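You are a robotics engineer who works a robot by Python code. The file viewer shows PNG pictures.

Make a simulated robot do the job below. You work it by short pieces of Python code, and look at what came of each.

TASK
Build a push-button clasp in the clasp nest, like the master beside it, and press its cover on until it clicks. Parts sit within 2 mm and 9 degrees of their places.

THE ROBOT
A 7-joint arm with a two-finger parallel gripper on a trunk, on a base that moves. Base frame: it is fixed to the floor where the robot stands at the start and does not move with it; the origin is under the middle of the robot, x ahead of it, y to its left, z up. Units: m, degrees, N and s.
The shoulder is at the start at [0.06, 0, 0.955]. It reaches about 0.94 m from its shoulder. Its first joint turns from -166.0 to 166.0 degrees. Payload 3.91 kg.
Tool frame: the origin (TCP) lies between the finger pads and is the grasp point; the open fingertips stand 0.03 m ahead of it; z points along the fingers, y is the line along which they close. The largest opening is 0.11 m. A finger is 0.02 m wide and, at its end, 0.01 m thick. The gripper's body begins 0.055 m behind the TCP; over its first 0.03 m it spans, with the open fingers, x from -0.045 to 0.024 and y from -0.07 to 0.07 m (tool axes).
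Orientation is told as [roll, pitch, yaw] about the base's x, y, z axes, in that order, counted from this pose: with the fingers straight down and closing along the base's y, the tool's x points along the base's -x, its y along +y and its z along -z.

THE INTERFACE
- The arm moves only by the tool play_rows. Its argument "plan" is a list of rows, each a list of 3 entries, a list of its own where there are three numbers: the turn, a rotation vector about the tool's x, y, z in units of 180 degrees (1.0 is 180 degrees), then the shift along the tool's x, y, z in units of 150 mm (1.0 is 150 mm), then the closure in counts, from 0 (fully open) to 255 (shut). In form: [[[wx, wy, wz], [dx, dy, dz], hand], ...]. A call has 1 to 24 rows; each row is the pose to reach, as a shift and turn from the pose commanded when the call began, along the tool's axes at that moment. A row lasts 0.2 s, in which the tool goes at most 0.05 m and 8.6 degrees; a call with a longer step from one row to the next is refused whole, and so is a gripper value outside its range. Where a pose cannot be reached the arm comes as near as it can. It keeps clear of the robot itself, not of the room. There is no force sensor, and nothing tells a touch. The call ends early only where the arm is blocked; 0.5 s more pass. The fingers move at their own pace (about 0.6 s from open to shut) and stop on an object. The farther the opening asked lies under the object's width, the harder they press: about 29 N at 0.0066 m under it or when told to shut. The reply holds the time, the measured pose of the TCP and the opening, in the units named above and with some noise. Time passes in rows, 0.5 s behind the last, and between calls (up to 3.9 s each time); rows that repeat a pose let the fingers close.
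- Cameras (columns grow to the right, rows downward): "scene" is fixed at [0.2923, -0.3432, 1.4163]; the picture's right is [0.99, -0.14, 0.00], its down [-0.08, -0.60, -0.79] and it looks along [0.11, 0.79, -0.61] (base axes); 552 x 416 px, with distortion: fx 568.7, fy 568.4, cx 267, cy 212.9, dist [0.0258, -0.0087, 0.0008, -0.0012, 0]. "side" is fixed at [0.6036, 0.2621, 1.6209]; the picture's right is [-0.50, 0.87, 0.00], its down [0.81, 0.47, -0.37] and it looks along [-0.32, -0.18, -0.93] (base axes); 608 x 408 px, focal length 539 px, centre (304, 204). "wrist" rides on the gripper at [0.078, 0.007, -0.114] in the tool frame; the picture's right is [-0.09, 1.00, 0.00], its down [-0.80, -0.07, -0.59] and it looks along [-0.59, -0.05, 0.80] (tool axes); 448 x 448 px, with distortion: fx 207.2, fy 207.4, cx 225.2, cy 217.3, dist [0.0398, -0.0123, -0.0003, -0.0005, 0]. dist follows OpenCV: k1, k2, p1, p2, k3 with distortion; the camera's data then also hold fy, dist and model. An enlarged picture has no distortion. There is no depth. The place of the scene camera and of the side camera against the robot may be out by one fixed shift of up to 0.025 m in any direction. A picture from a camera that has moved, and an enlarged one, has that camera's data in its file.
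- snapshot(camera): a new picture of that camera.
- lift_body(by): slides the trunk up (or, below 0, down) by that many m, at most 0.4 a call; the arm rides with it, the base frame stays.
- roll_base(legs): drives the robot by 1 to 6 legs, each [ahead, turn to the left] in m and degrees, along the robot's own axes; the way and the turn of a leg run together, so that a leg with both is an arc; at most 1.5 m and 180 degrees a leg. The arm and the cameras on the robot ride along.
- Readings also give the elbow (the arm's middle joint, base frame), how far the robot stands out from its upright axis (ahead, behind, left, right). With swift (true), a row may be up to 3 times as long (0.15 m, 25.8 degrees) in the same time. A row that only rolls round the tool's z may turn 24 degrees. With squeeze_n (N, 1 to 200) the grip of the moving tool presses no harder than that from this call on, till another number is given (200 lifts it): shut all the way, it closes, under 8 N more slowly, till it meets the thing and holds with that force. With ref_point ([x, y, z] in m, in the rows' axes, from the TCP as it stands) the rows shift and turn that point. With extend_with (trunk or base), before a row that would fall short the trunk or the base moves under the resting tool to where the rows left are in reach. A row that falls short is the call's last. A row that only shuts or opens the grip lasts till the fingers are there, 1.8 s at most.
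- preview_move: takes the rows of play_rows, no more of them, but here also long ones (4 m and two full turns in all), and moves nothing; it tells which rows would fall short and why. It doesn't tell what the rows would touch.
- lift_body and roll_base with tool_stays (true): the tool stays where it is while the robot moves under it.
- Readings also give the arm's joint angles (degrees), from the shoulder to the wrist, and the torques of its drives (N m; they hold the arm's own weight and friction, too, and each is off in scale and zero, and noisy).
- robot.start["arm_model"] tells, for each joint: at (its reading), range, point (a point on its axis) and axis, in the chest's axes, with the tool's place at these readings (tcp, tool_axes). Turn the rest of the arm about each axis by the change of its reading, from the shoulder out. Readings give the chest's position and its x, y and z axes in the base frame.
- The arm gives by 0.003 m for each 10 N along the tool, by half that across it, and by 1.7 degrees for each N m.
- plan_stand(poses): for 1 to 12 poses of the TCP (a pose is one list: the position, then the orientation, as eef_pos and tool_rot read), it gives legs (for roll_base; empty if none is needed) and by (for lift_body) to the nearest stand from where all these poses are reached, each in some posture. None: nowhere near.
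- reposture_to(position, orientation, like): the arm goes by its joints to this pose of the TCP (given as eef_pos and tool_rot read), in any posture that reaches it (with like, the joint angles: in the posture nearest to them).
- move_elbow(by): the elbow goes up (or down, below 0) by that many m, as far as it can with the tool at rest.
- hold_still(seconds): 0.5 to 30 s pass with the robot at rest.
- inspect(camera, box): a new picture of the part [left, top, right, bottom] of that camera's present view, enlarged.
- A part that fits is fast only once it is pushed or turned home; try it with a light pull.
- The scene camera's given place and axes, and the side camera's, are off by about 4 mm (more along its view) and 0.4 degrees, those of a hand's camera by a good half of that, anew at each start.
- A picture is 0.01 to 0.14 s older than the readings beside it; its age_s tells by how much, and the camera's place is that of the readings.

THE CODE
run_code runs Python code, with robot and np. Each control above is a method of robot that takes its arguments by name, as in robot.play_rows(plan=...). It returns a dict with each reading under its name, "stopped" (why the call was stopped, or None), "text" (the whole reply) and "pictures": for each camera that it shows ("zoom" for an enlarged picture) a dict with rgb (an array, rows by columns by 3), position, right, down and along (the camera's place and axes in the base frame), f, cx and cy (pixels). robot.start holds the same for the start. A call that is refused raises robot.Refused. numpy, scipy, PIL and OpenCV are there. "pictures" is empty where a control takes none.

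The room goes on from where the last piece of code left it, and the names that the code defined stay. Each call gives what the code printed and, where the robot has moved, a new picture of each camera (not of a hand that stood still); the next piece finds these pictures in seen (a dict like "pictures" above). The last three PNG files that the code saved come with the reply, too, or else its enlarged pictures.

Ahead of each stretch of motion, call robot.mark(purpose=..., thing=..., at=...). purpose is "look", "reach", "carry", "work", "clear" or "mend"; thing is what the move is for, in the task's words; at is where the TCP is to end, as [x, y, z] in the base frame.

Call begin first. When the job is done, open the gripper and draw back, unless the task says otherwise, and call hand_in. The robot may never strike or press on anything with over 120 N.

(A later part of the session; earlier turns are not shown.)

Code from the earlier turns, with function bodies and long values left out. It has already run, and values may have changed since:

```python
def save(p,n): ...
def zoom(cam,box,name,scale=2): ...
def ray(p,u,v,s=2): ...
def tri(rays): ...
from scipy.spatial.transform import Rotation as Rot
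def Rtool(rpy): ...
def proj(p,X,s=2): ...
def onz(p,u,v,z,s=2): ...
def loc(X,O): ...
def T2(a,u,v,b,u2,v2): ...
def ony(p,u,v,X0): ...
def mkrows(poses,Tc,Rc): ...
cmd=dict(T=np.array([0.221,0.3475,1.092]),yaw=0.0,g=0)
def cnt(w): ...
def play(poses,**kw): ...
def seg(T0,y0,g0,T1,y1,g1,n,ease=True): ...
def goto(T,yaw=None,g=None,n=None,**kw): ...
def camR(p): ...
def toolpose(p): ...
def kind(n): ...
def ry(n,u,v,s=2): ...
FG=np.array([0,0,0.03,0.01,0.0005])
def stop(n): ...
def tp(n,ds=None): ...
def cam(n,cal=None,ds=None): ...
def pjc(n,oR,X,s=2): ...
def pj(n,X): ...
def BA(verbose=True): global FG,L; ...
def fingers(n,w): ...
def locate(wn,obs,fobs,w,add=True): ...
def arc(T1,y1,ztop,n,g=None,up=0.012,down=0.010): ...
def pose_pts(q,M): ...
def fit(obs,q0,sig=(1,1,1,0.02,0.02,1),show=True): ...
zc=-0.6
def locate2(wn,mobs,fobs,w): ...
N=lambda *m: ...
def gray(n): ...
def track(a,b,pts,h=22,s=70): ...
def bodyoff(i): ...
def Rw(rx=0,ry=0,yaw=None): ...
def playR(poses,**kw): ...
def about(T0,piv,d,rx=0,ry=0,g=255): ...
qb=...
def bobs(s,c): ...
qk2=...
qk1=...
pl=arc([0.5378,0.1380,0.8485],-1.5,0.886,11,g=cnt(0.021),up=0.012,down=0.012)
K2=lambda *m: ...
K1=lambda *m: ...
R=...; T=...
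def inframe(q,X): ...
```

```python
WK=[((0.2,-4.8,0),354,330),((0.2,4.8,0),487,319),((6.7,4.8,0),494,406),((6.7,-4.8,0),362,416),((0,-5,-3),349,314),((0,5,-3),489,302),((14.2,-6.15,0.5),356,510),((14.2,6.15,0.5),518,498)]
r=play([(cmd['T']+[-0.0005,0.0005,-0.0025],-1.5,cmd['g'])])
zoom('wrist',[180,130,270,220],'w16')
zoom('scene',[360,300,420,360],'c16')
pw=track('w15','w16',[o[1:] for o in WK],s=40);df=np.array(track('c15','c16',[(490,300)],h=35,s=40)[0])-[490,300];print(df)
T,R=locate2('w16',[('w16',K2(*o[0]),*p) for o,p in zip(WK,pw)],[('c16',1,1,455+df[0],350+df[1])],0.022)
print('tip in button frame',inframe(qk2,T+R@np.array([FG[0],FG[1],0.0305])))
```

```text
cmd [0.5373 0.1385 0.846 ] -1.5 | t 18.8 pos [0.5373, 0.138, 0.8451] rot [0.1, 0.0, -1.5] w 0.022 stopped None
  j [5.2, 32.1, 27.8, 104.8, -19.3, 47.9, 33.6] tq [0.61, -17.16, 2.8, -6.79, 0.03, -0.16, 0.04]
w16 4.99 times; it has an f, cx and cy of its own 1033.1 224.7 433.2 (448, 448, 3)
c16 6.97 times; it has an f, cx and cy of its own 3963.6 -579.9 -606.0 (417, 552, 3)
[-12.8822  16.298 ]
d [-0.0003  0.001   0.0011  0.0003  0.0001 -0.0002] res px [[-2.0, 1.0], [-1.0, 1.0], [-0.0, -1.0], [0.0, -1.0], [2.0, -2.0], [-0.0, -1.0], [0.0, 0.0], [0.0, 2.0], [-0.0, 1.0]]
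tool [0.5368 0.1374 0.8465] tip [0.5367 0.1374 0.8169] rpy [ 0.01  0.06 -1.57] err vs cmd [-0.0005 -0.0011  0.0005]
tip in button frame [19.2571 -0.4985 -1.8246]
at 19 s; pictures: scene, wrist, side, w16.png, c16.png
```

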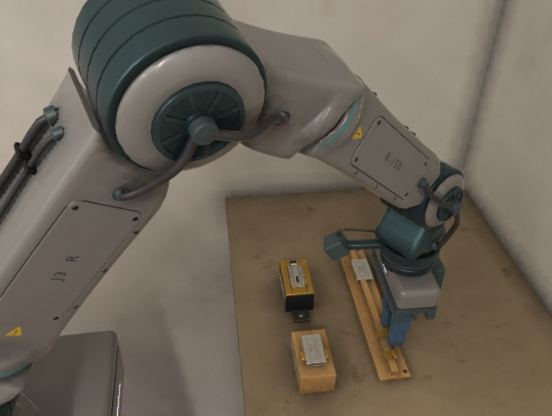

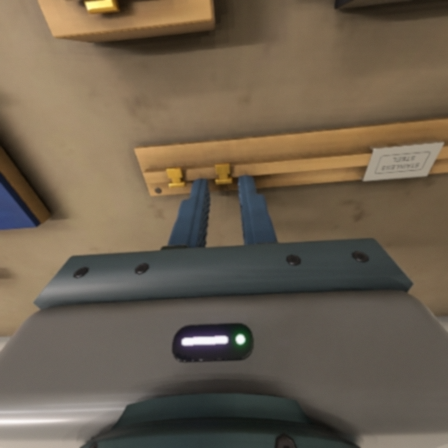

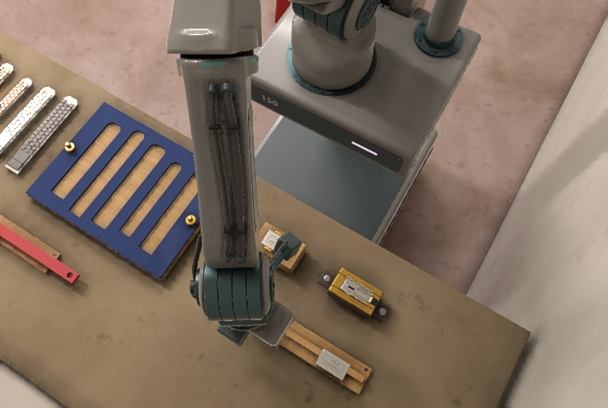

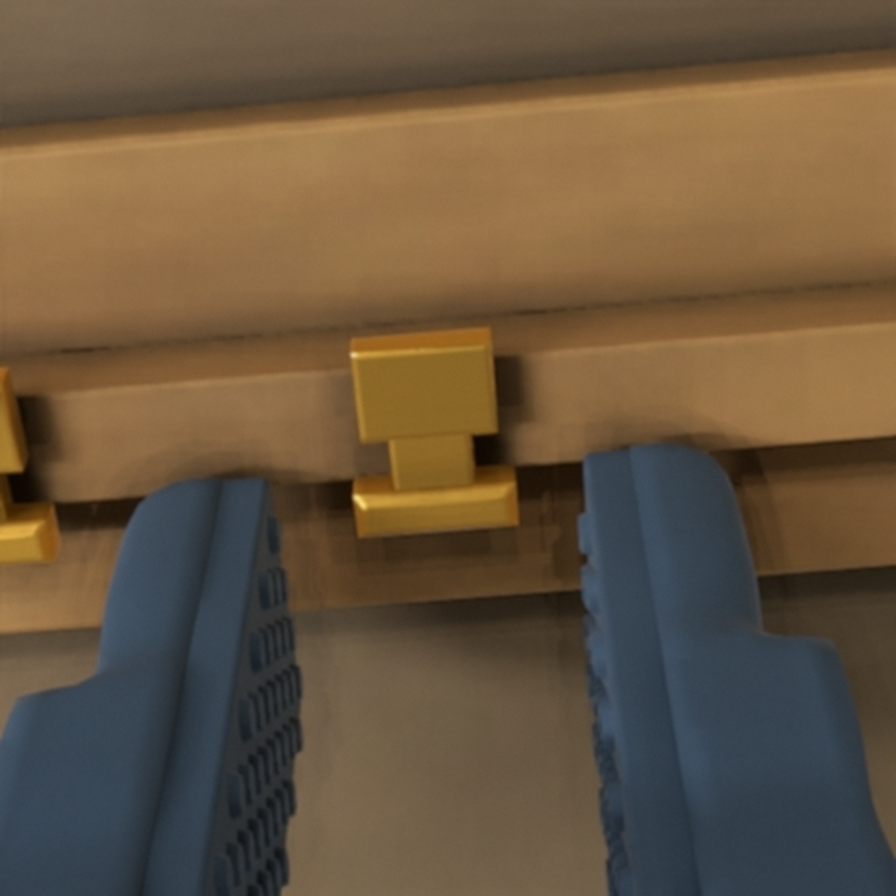

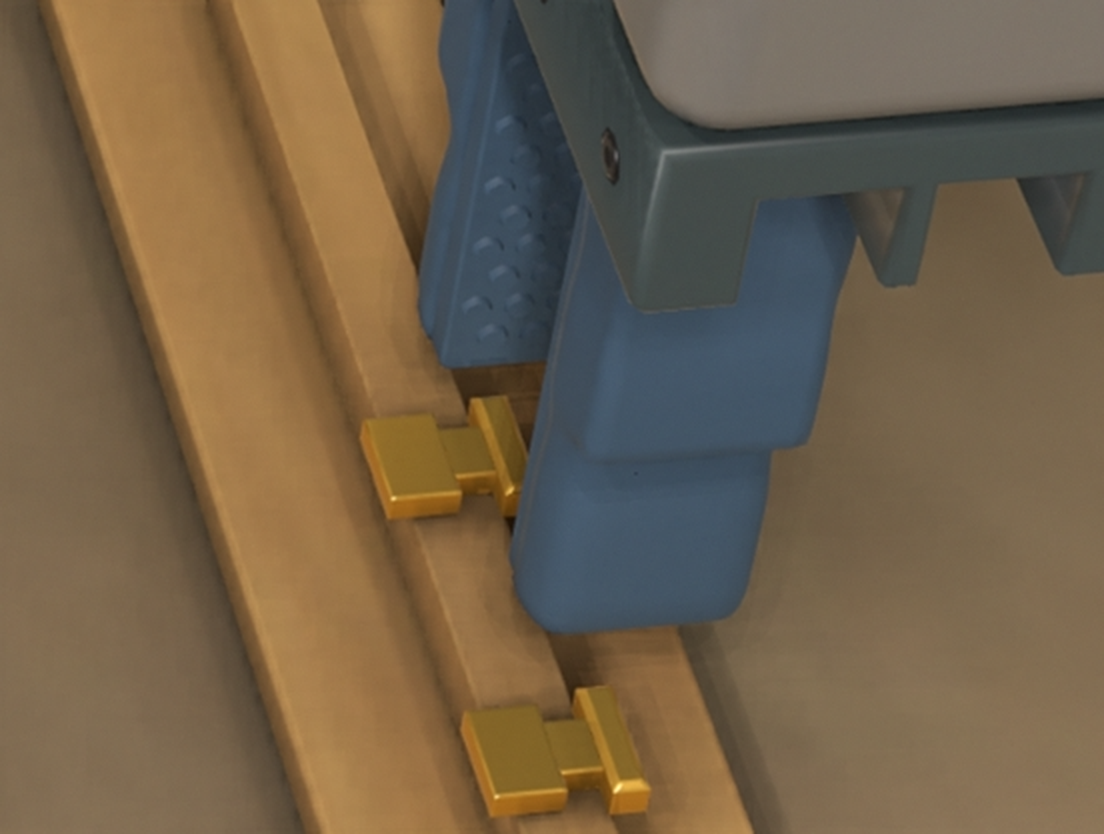

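```python
Tn=cmd['T']+[0.0004,0.0003,-0.0004]
r=play([(Tn,-1.5,cmd['g']),(Tn,-1.5,255)],squeeze_n=12)
zoom('wrist',[180,130,270,220],'w17')
zoom('scene',[360,300,420,360],'c17')
```

```text
cmd [0.5377 0.1388 0.8456] -1.5 | t 19.9 pos [0.5389, 0.138, 0.8452] rot [0.1, 0.0, -1.5] w 0.0112 stopped None
  j [5.1, 32.2, 27.7, 104.6, -19.3, 47.9, 33.7] tq [0.94, -15.87, 2.95, -7.15, 0.1, -0.07, 0.0]
w17 4.99 times; it has an f, cx and cy of its own 1033.1 224.7 433.2 (448, 448, 3)
c17 6.97 times; it has an f, cx and cy of its own 3963.6 -579.9 -606.0 (417, 552, 3)
at 20 s; pictures: scene, wrist, side, w17.png, c17.png
```

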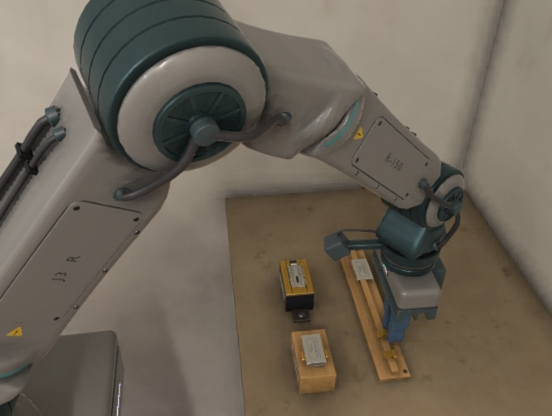

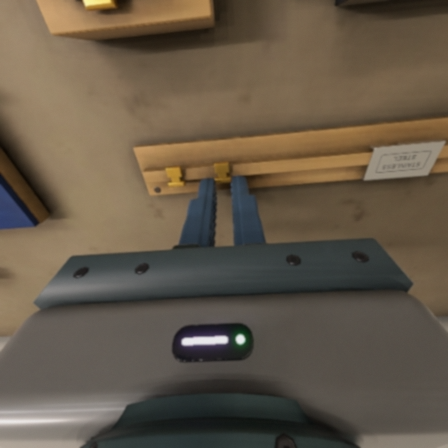

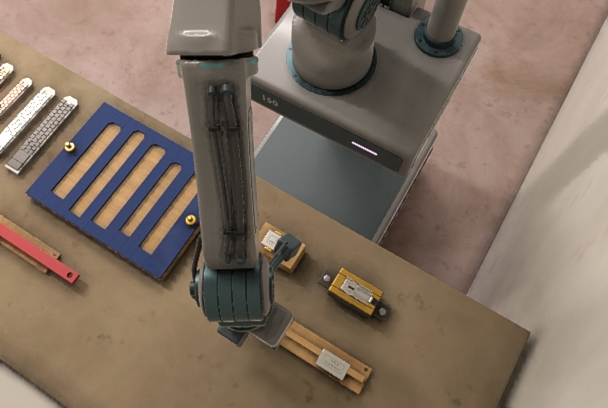

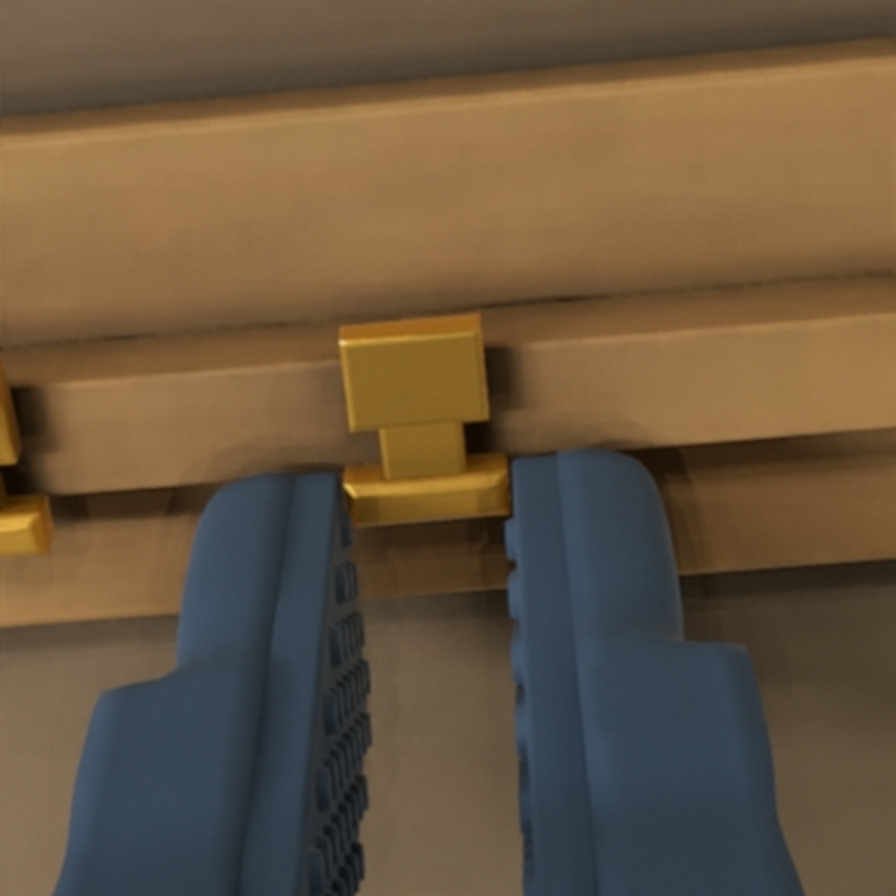

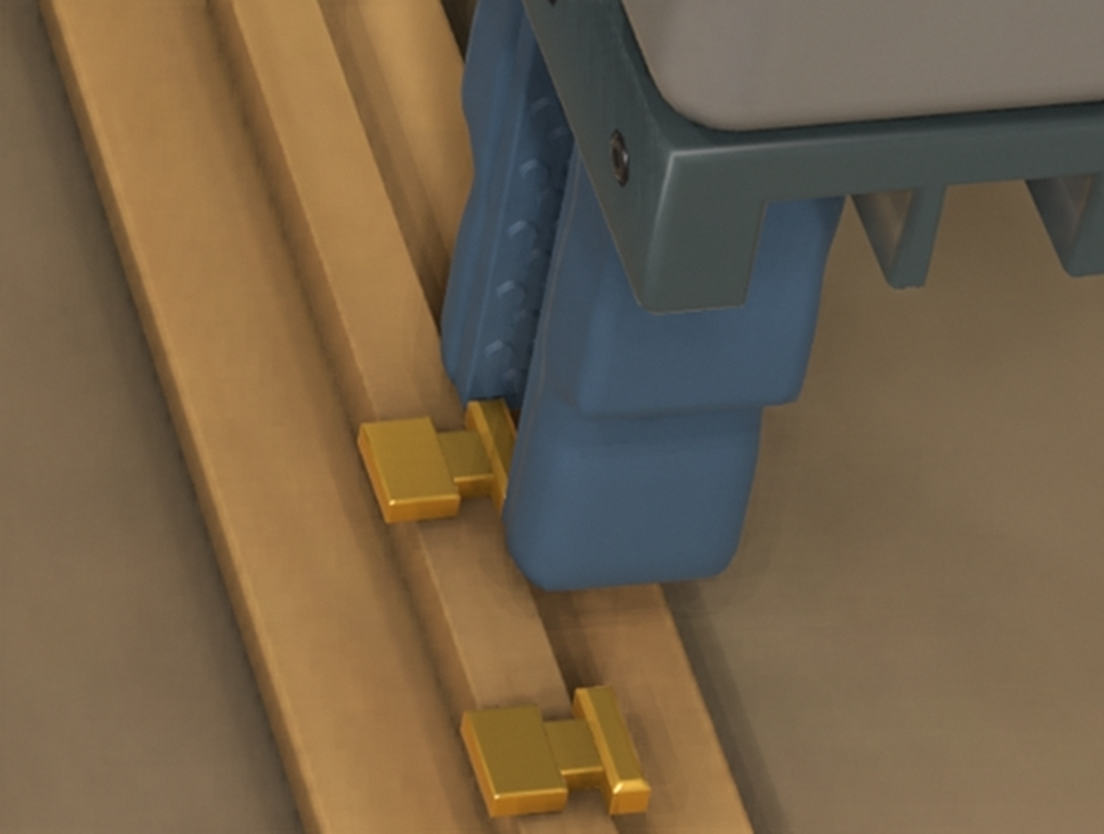

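```python
robot.mark(purpose='carry',thing='first push button',at=[0.449,0.234,0.866])
r=play(arc([0.4489,0.2344,0.8735],-1.6,0.889,5,up=0.014,down=0.009))
zoom('wrist',[175,115,275,215],'w18')
zoom('scene',[280,262,325,300],'c18')
```

```text
cmd [0.4489 0.2344 0.8735] -1.6 | t 21.7 pos [0.4493, 0.2337, 0.8722] rot [0.0, 0.0, -1.5] w 0.0112 stopped None
  j [-4.9, 24.9, 32.2, 112.3, -17.5, 47.7, 48.2] tq [1.36, -14.16, 2.66, -7.18, 0.14, -0.14, -0.02]
w18 4.49 times; it has an f, cx and cy of its own 930.1 224.8 456.2 (448, 448, 3)
c18 10.98 times; it has an f, cx and cy of its own 6243.3 -113.5 -539.1 (417, 552, 3)
at 22 s; pictures: scene, wrist, side, w18.png, c18.png
```

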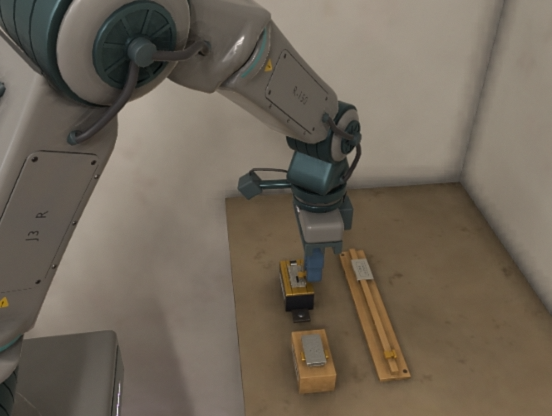

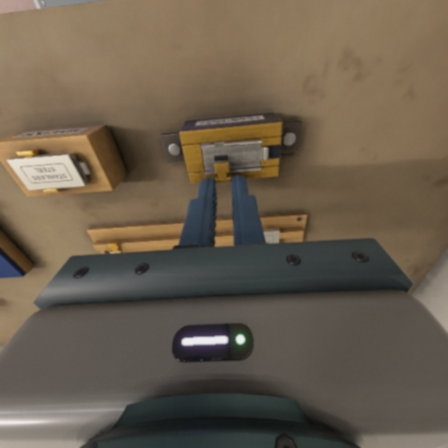

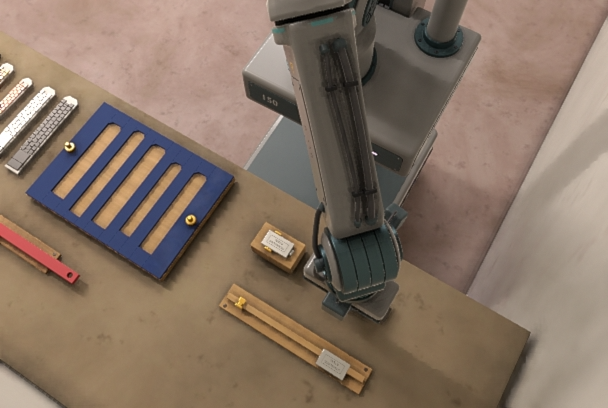

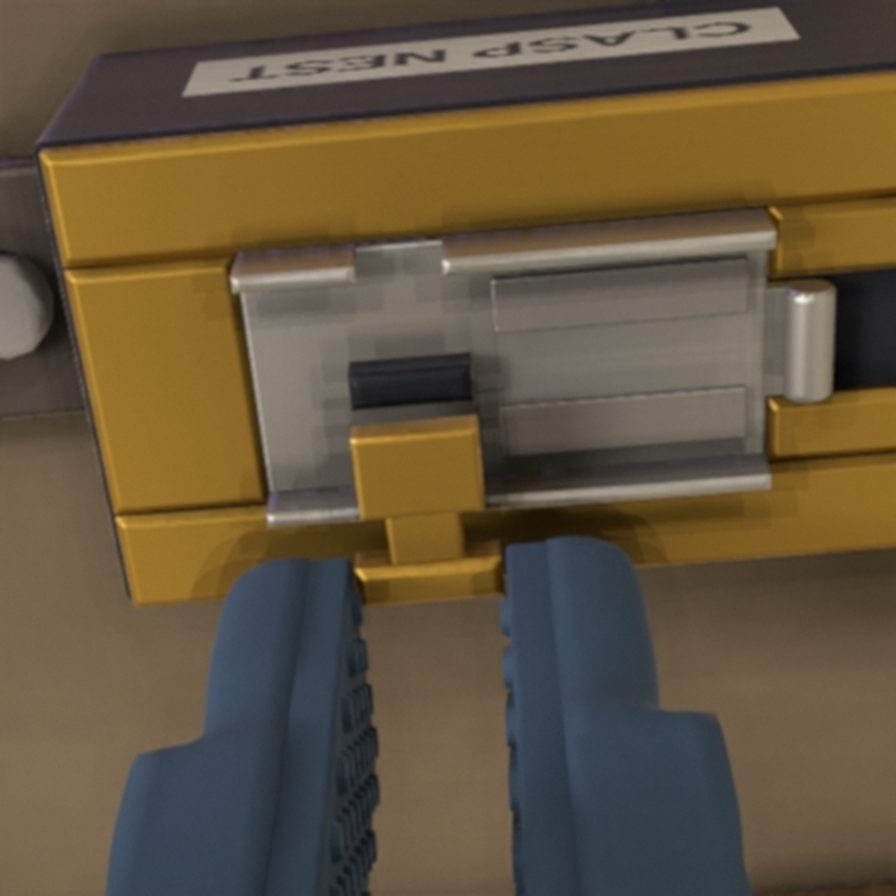

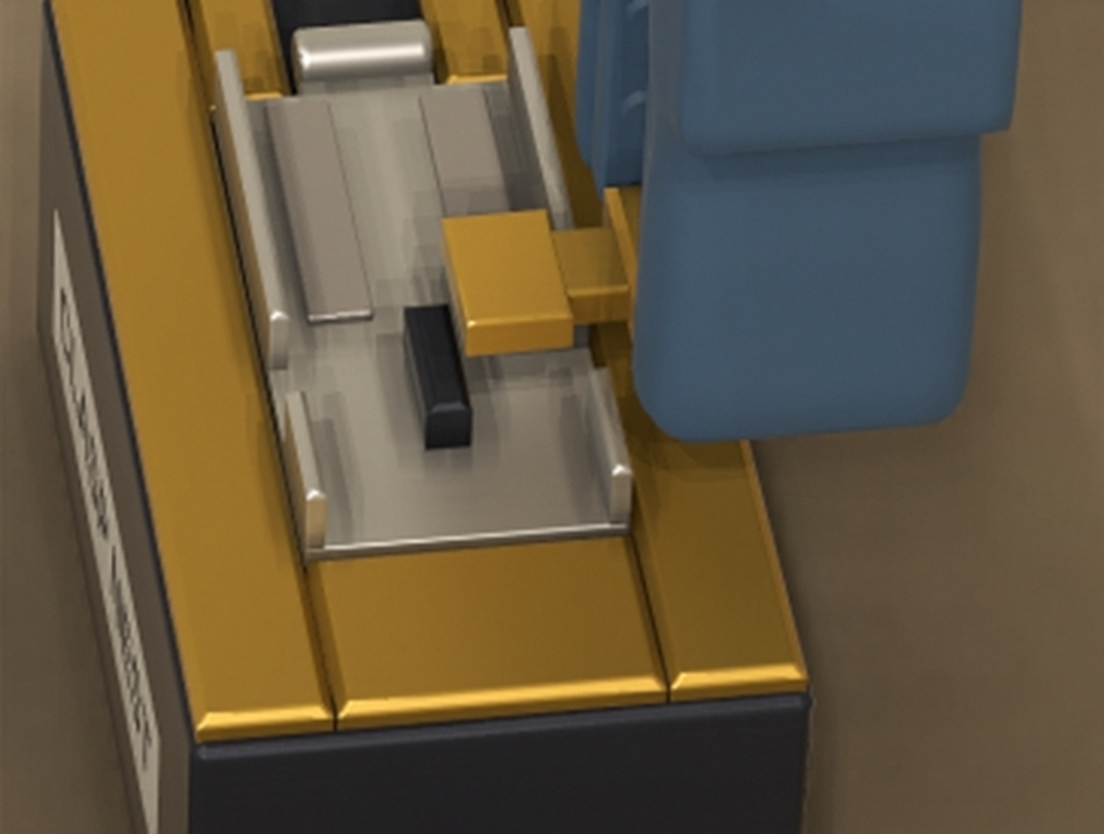

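```python
qB=qb.copy();qB[3:5]=0
B=lambda *m: pose_pts(qB,[m])[0]
W18=[(B(-9.85,-20.8,0),234,286),(B(9.85,-20.8,0),270,520),(B(9.85,20.8,0),767,481),(B(-9.85,20.8,0),772,241),(B(-9.85,-11.4,0),354,276),(B(-9.85,-4.5,0),445,268),(N(-10.6,-34.9,zc),66,268),(N(10.6,-34.9,zc),115,514),(N(19.4,-34.9,zc),132,603),(N(-19.4,-34.9,zc),41,152),(N(-10.6,21.3,zc),770,207)]
T,R=locate2('w18',[('w18',)+o for o in W18],[],0.0112)
WH=[((0.2,-4.8,0),354,438),((0.2,4.8,0),476,428),((6.7,4.8,0),483,508),((6.7,-4.8,0),361,517),((0,-5,-3),350,426),((0,5,-3),477,415),((11.2,-5.4,1.2),370,583),((11.2,5.4,1.2),489,573)]
C18=[((0.2,-4.8,0),473,325),((6.7,-4.8,0),568,317),((6.7,4.8,0),545,210),((0.2,4.8,0),445,218),((0,-5,-3),468,356),((6.9,-5,-3),570,348),((11.0,5.4,1.2),612,188)]
qk=fit([('w18',)+o for o in WH]+[('c18',)+o for o in C18],np.r_[0.429,0.234,0.845,0,0,np.radians(-1.5)],sig=(1,1,1,0.03,0.03,1))
print('button in body',inframe(qB,qk[:3]),np.degrees(qk-qB)[3:]);print('tip in button',inframe(qk,T+R@np.array([FG[0],FG[1],0.0305])))
for m in [(-9.85,-20.8,0),(9.85,-20.8,0),(9.85,20.8,0),(-9.85,20.8,0)]: print(pj('c18',B(*m)))
def onplane(n,u,v,q,z):
    o,d=ry(n,u,v);o=inframe(q,o);d=Rot.from_euler('xyz',q[3:]).as_matrix().T@d;return o+d*(z-o[2])/d[2]
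print('notch',[onplane('w18',u,v,qB,z) for u,v,z in[(355,275,-0.3),(443,267,-0.3),(355,246,-4.9),(442,240,-4.9),(350,362,-4.9),(471,353,-4.9)]])
print('stem',[onplane('w18',u,v,qk,z) for u,v,z in[(385,517,-0.2),(461,512,-0.2),(391,562,-0.2),(464,557,-0.2)]])
```

```text
d [-0.0005  0.0006  0.0003  0.0004 -0.0002  0.0019] res px [[-2.0, -1.0], [-2.0, 1.0], [1.0, 1.0], [1.0, -1.0], [-1.0, -1.0], [-3.0, -0.0], [-0.0, -0.0], [2.0, -1.0], [4.0, 1.0], [1.0, 1.0], [0.0, -1.0]]
tool [0.4483 0.2344 0.8735] tip [0.4481 0.2344 0.8439] rpy [ 0.04  0.11 -1.48] err vs cmd [-0.0006 -0.      0.    ]
fit [0.42773, 0.23479, 0.84542] [ 0.31 -0.01 -1.49] res px [[-1.0, 4.0], [-0.0, 4.0], [-1.0, 2.0], [1.0, 2.0], [2.0, -1.0], [1.0, 0.0], [-9.0, -6.0], [4.0, -6.0], [-4.0, -2.0], [2.0, -2.0], [0.0, 1.0], [1.0, 1.0], [-3.0, 3.0], [1.0, 2.0], [-2.0, -2.0]]
button in body [ 0.9649 -7.6264  5.9132] [ 0.3147 -0.0055  0.1365]
tip in button [20.4188  0.1369 -2.3767]
[[315.5048 494.7548]]
[[620.9059 470.1396]]
[[517.4855  29.0243]]
[[223.9308  51.7403]]
notch [array([ -9.7592, -11.2806,  -0.3   ]), array([-9.8081, -4.4502, -0.3   ]), array([-10.5897, -11.3706,  -4.9   ]), array([-10.4866,  -4.4797,  -4.9   ]), array([ -1.3275, -12.8291,  -4.9   ]), array([-1.2574, -2.8831, -4.9   ])]
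stem [array([ 6.7564, -2.9852, -0.2   ]), array([ 6.8307,  3.1279, -0.2   ]), array([10.7174, -2.9121, -0.2   ]), array([10.7653,  3.0534, -0.2   ])]
at 22 s; pictures: none, as the robot has not moved
```

```python
WH=WH[:6]
def btnoff(i,ref,Wn,WH,Cn,cpt,wbox,cbox,q0,qB):
    w,c='w%d'%i,'c%d'%i
    zoom('wrist',wbox,w);zoom('scene',cbox,c)
    pw=track('w%d'%ref,w,[o[1:] for o in Wn],h=18,s=60);d=np.array(track('c%d'%ref,c,[cpt],h=16,s=110)[0])-cpt;print('shift',d)
    T,R=locate2(w,[(w,o[0],*p) for o,p in zip(Wn,pw)],[],0.0112)
    qk=fit([(c,m,u+d[0],v+d[1]) for m,u,v in Cn]+[(w,)+o for o in WH],q0,sig=(1,1,1,0.02,0.02,1),show=True)
    print('button in body',inframe(qB,qk[:3]),np.degrees(qk-qB)[3:]);print('tip in button',inframe(qk,T+R@np.array([FG[0],FG[1],0.0305])));return qk
W18s=[W18[i] for i in (0,2,3,4,5,6,7,8,9,10)]
r=play([(cmd['T']+[0.0008,-0.0003,-0.0021],-1.7,255)])
qk=btnoff(19,18,W18s,WH,C18,(477,328),[175,115,275,215],[280,262,325,300],qk,qB)
```

```text
cmd [0.4497 0.2341 0.8714] -1.7 | t 22.2 pos [0.45, 0.2346, 0.8715] rot [0.1, 0.1, -1.6] w 0.0112 stopped None
  j [-4.9, 25.1, 32.1, 112.2, -17.6, 47.6, 48.1] tq [0.45, -14.08, 2.51, -6.79, 0.02, -0.13, 0.03]
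w19 4.49 times; it has an f, cx and cy of its own 930.1 224.8 456.2 (448, 448, 3)
c19 10.98 times; it has an f, cx and cy of its own 6243.3 -113.5 -539.1 (417, 552, 3)
shift [21.6144 13.8195]
d [-0.      0.0002  0.0007  0.0003 -0.0001  0.0029] res px [[-2.0, -1.0], [1.0, 2.0], [1.0, -1.0], [-1.0, -1.0], [-3.0, 0.0], [-0.0, 0.0], [1.0, -0.0], [3.0, 1.0], [1.0, 1.0], [0.0, -1.0]]
tool [0.4496 0.2341 0.8723] tip [0.4495 0.2341 0.8426] rpy [ 0.05  0.1  -1.52] err vs cmd [-0.0001 -0.      0.0009]
fit [0.4291, 0.23455, 0.8442] [ 0.39  0.15 -1.51] res px [[-4.0, -2.0], [1.0, -1.0], [-1.0, 2.0], [0.0, 1.0], [-4.0, 3.0], [0.0, 3.0], [-3.0, -1.0], [-1.0, 4.0], [-0.0, 4.0], [-1.0, 2.0], [2.0, 2.0], [2.0, -1.0], [1.0, -0.0]]
button in body [ 2.3452 -7.8244  4.6911] [0.3914 0.1538 0.1239]
tip in button [20.4334  0.1068 -2.3449]
at 22 s; pictures: scene, wrist, side, w19.png, c19.png
```

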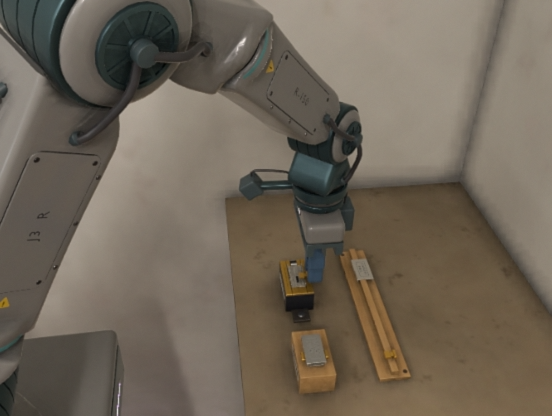

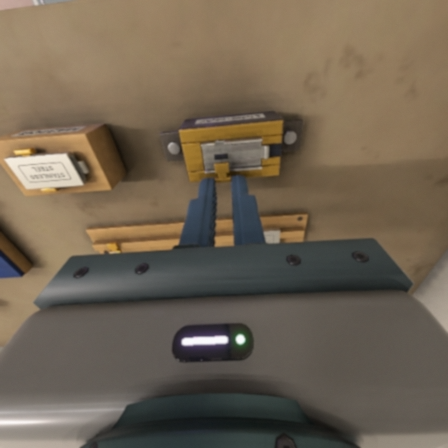

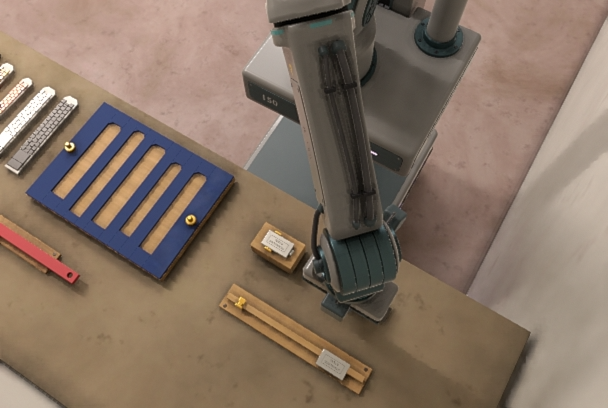

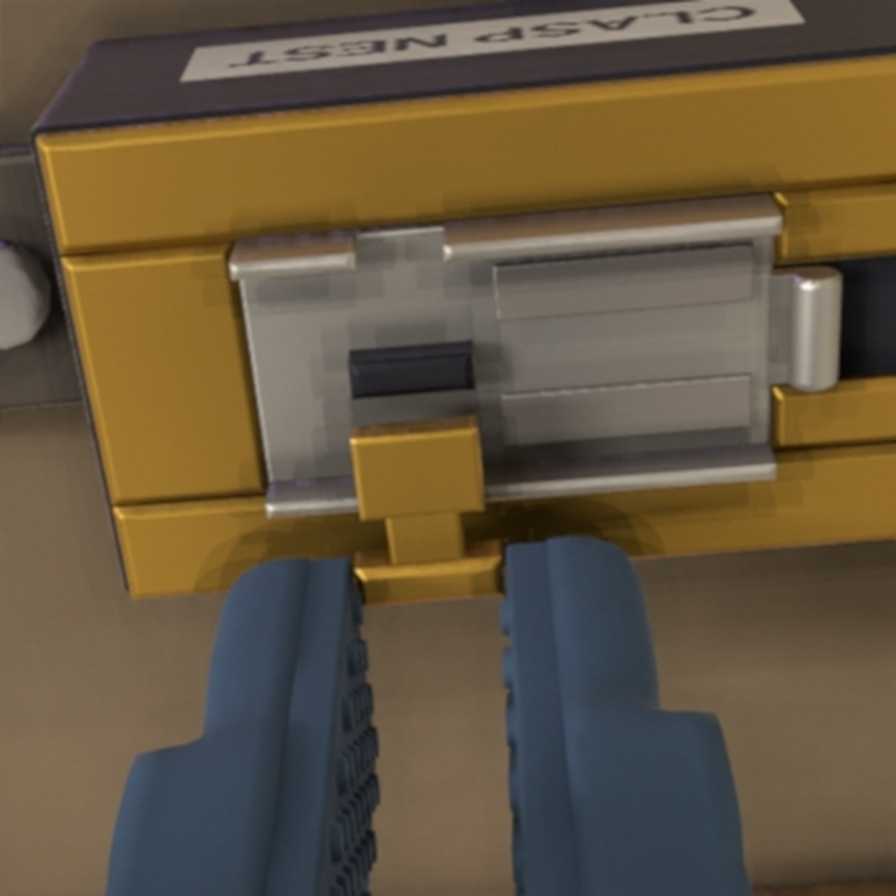

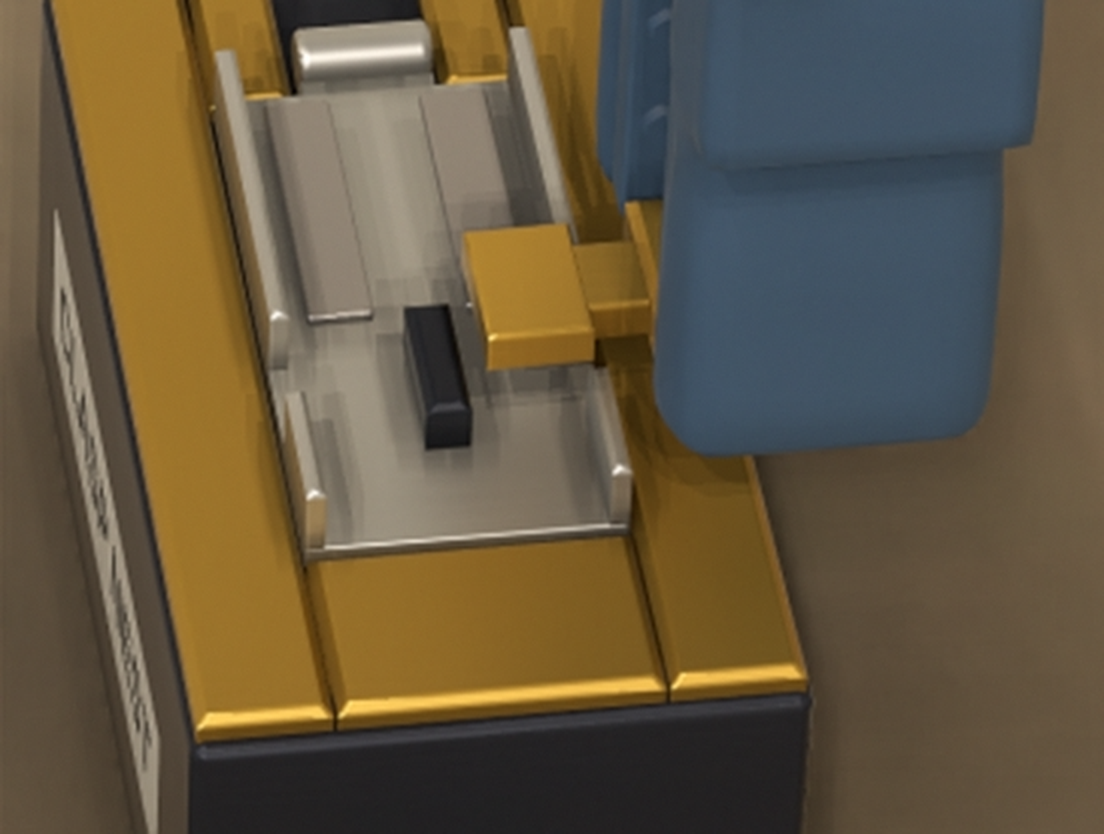

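```python
r=play([(cmd['T']+[-0.0006,-0.0001,-0.0024],-1.7,255)])
qk=btnoff(20,18,W18s,WH,C18,(477,328),[175,115,275,215],[280,262,325,300],qk,qB)
```

```text
cmd [0.4491 0.234  0.869 ] -1.7 | t 22.8 pos [0.4484, 0.2347, 0.868] rot [0.1, 0.1, -1.6] w 0.0112 stopped None
  j [-5.0, 25.3, 32.0, 112.4, -17.8, 47.2, 48.3] tq [0.49, -13.66, 2.46, -7.15, -0.03, -0.19, 0.04]
w20 4.49 times; it has an f, cx and cy of its own 930.1 224.8 456.2 (448, 448, 3)
c20 10.98 times; it has an f, cx and cy of its own 6243.3 -113.5 -539.1 (417, 552, 3)
shift [17.6603 47.912 ]
d [-0.0003  0.0019  0.0008  0.0003 -0.0001  0.0022] res px [[-1.0, -1.0], [1.0, 2.0], [1.0, -1.0], [-0.0, -0.0], [-3.0, -0.0], [-1.0, 0.0], [1.0, -1.0], [3.0, 2.0], [0.0, 2.0], [-0.0, -1.0]]
tool [0.4493 0.234  0.8696] tip [0.4492 0.234  0.8399] rpy [-0.    0.06 -1.5 ] err vs cmd [ 0.0002 -0.      0.0006]
fit [0.42892, 0.23441, 0.84132] [ 0.42  0.28 -1.42] res px [[-4.0, -1.0], [1.0, -1.0], [-1.0, 2.0], [0.0, 1.0], [-4.0, 3.0], [0.0, 3.0], [-3.0, -1.0], [-1.0, 4.0], [-0.0, 5.0], [-1.0, 2.0], [2.0, 2.0], [2.0, -1.0], [1.0, 0.0]]
button in body [ 2.1685 -7.9733  1.8132] [0.4232 0.2771 0.206 ]
tip in button [20.3336  0.0958 -2.0935]
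at 23 s; pictures: scene, wrist, side, w20.png, c20.png
```

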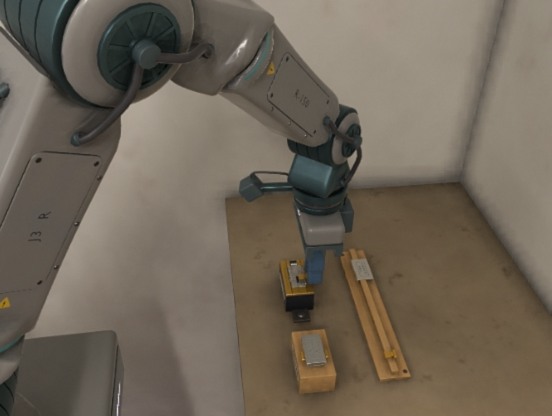

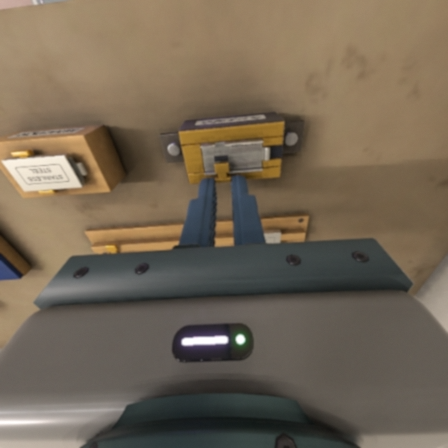

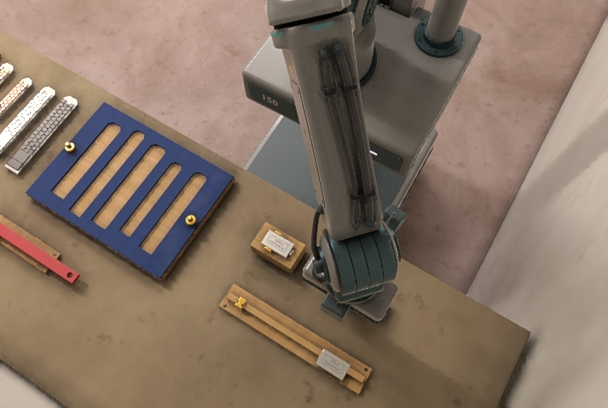

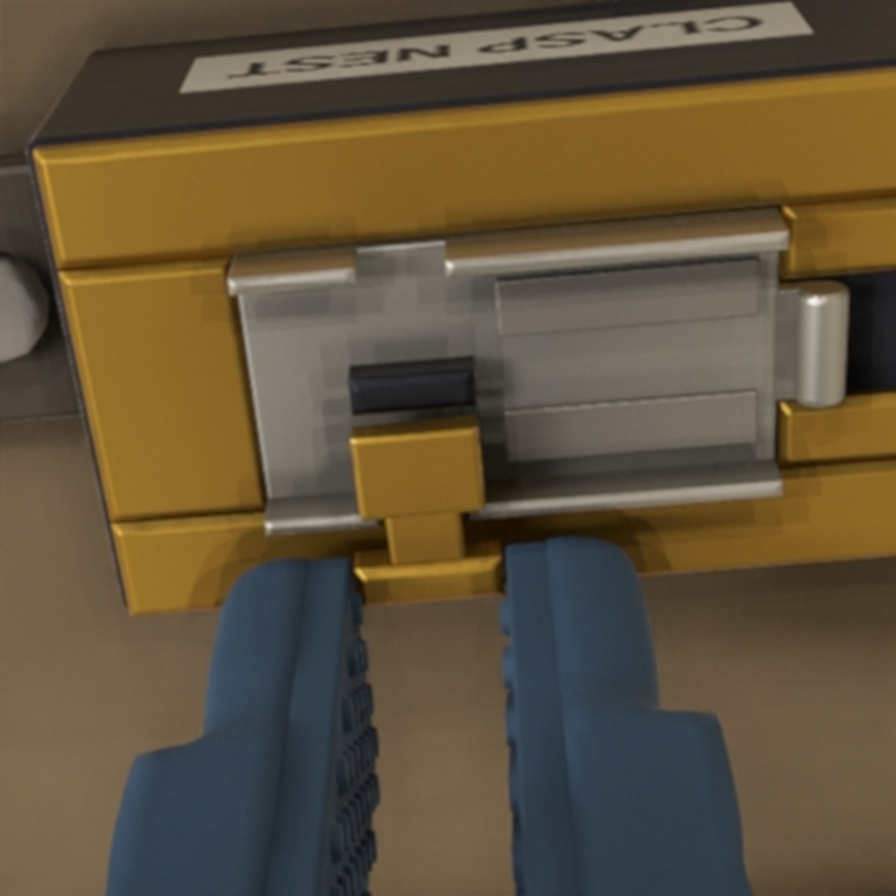

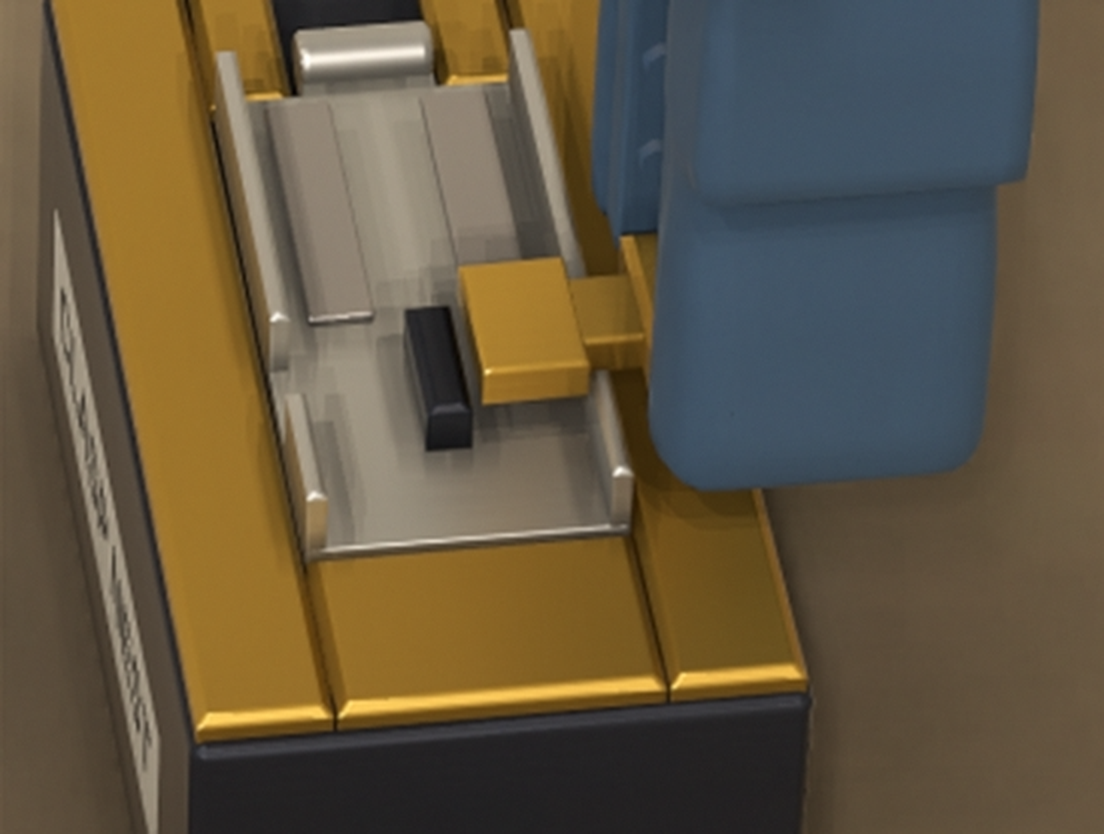

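```python
r=play([(cmd['T']+[0.0,0.0001,-0.0018],-1.7,255),(cmd['T']+[-0.0001,0.0001,-0.0035],-1.7,255)])
qk=btnoff(21,18,W18s,WH,C18,(477,328),[175,115,275,215],[280,262,325,300],qk,qB)
```

```text
cmd [0.449  0.2341 0.8655] -1.7 | t 23.7 pos [0.449, 0.2337, 0.8662] rot [0.1, 0.1, -1.6] w 0.0112 stopped None
  j [-5.1, 25.6, 31.7, 112.6, -18.0, 46.6, 48.4] tq [0.97, -13.59, 2.46, -6.93, 0.02, 0.18, 0.02]
w21 4.49 times; it has an f, cx and cy of its own 930.1 224.8 456.2 (448, 448, 3)
c21 10.98 times; it has an f, cx and cy of its own 6243.3 -113.5 -539.1 (417, 552, 3)
shift [-32.874   88.4787]
d [-0.0003  0.0005  0.0006  0.0002  0.      0.0015] res px [[-1.0, -1.0], [2.0, 2.0], [2.0, -0.0], [-0.0, -0.0], [-2.0, 0.0], [-1.0, -0.0], [0.0, -1.0], [3.0, 1.0], [0.0, 2.0], [-2.0, -2.0]]
tool [0.4495 0.2334 0.8661] tip [0.4494 0.2335 0.8364] rpy [ 0.13  0.14 -1.5 ] err vs cmd [ 0.0005 -0.0007  0.0006]
fit [0.42597, 0.23422, 0.83851] [ 0.38  0.89 -1.42] res px [[0.0, -4.0], [5.0, -3.0], [4.0, -0.0], [5.0, -1.0], [1.0, 1.0], [4.0, 1.0], [2.0, -3.0], [-3.0, -30.0], [-1.0, -31.0], [-1.0, -31.0], [-0.0, -31.0], [-0.0, -36.0], [0.0, -35.0]]
button in body [-0.774  -8.244  -0.9995] [0.376  0.8853 0.2136]
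tip in button [23.4566 -0.1188 -2.5521]
at 24 s; pictures: scene, wrist, side, w21.png, c21.png
```

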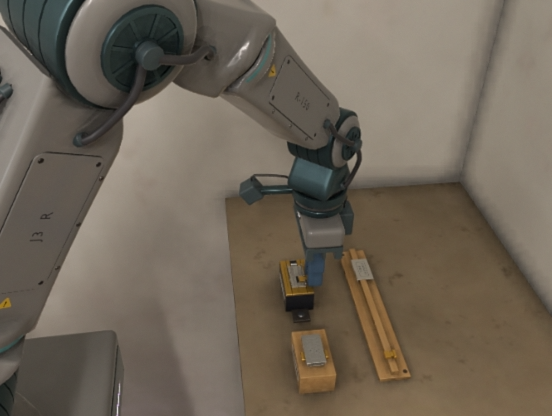

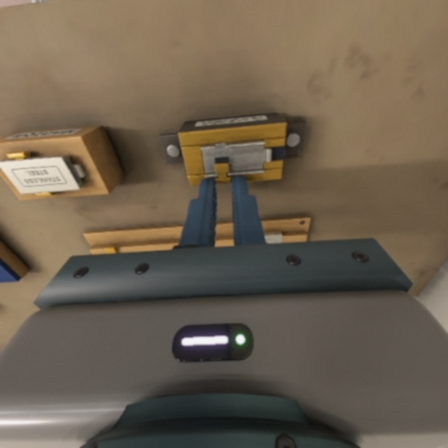

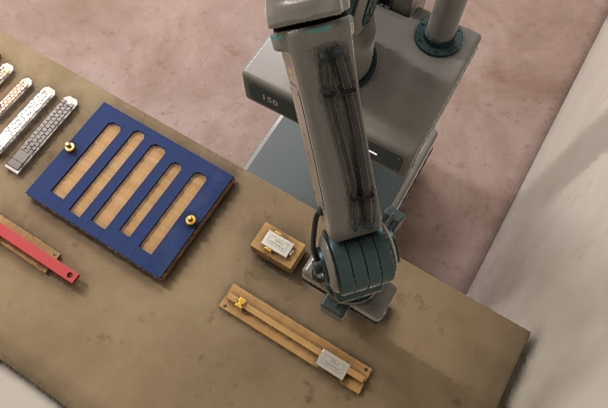

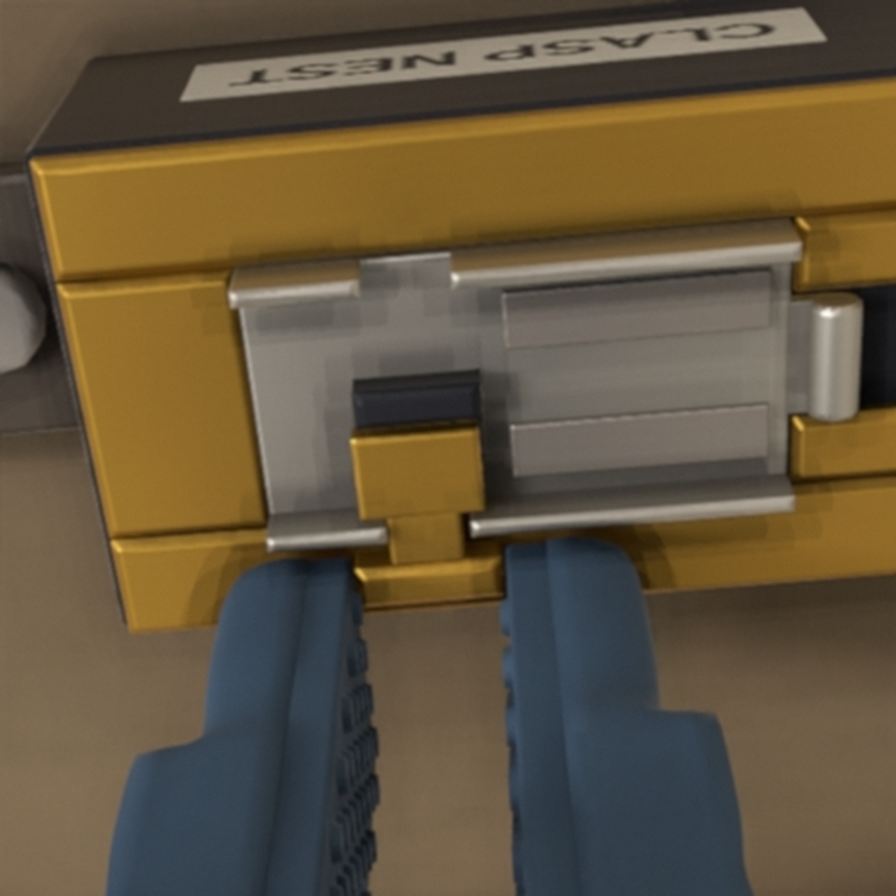

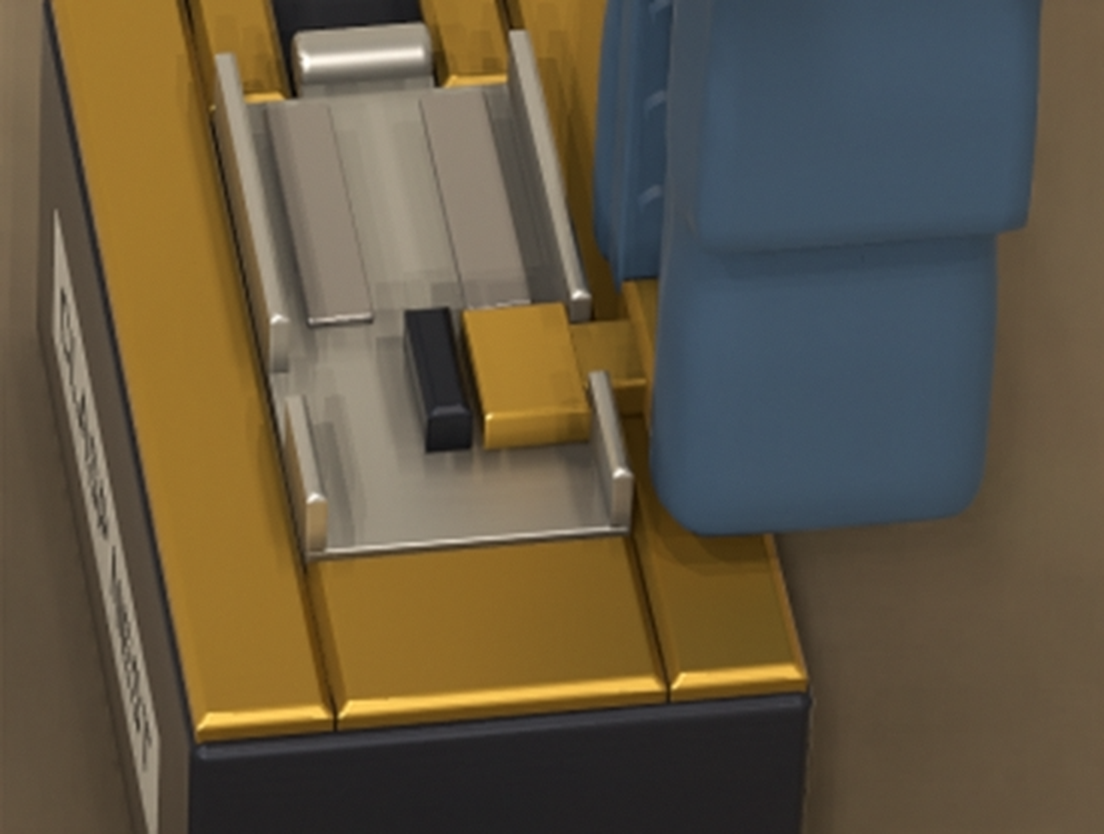

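```python
robot.mark(purpose='clear',thing='first push button',at=[0.449,0.2341,0.878])
r=play([(cmd['T'],cmd['yaw'],cnt(0.021)),(cmd['T']+[0,0,0.012],cmd['yaw'],cnt(0.021))])
robot.mark(purpose='reach',thing='second push button',at=[0.5366,0.103,0.846])
pl=arc([0.5368,0.1037,0.8478],-1.4,0.884,6,up=0.0,down=0.012)[1:]
r=play(pl)
zoom('wrist',[180,130,270,220],'w22')
zoom('scene',[365,322,425,382],'c22')
zoom('side',[330,270,380,312],'s22')
```

```text
cmd [0.449  0.2341 0.8775] -1.7 | t 24.8 pos [0.4494, 0.2355, 0.8771] rot [0.2, 0.1, -1.6] w 0.0213 stopped None
  j [-4.7, 24.4, 32.3, 112.0, -17.0, 48.2, 47.7] tq [0.27, -14.0, 2.44, -7.51, -0.06, -0.04, 0.04]
cmd [0.5368 0.1037 0.8478] -1.4 | t 26.5 pos [0.5369, 0.1048, 0.8462] rot [0.1, 0.1, -1.4] w 0.0213 stopped None
  j [9.6, 31.1, 28.3, 106.5, -19.2, 47.3, 29.9] tq [0.54, -16.54, 2.58, -6.72, -0.04, -0.17, 0.02]
w22 4.99 times; it has an f, cx and cy of its own 1033.1 224.7 433.2 (448, 448, 3)
c22 6.98 times; it has an f, cx and cy of its own 3969.1 -615.7 -760.0 (417, 552, 3)
s22 9.71 times; it has an f, cx and cy of its own 5237.1 -191.4 -641.1 (408, 608, 3)
at 27 s; pictures: scene, wrist, side, w22.png, c22.png, s22.png
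```

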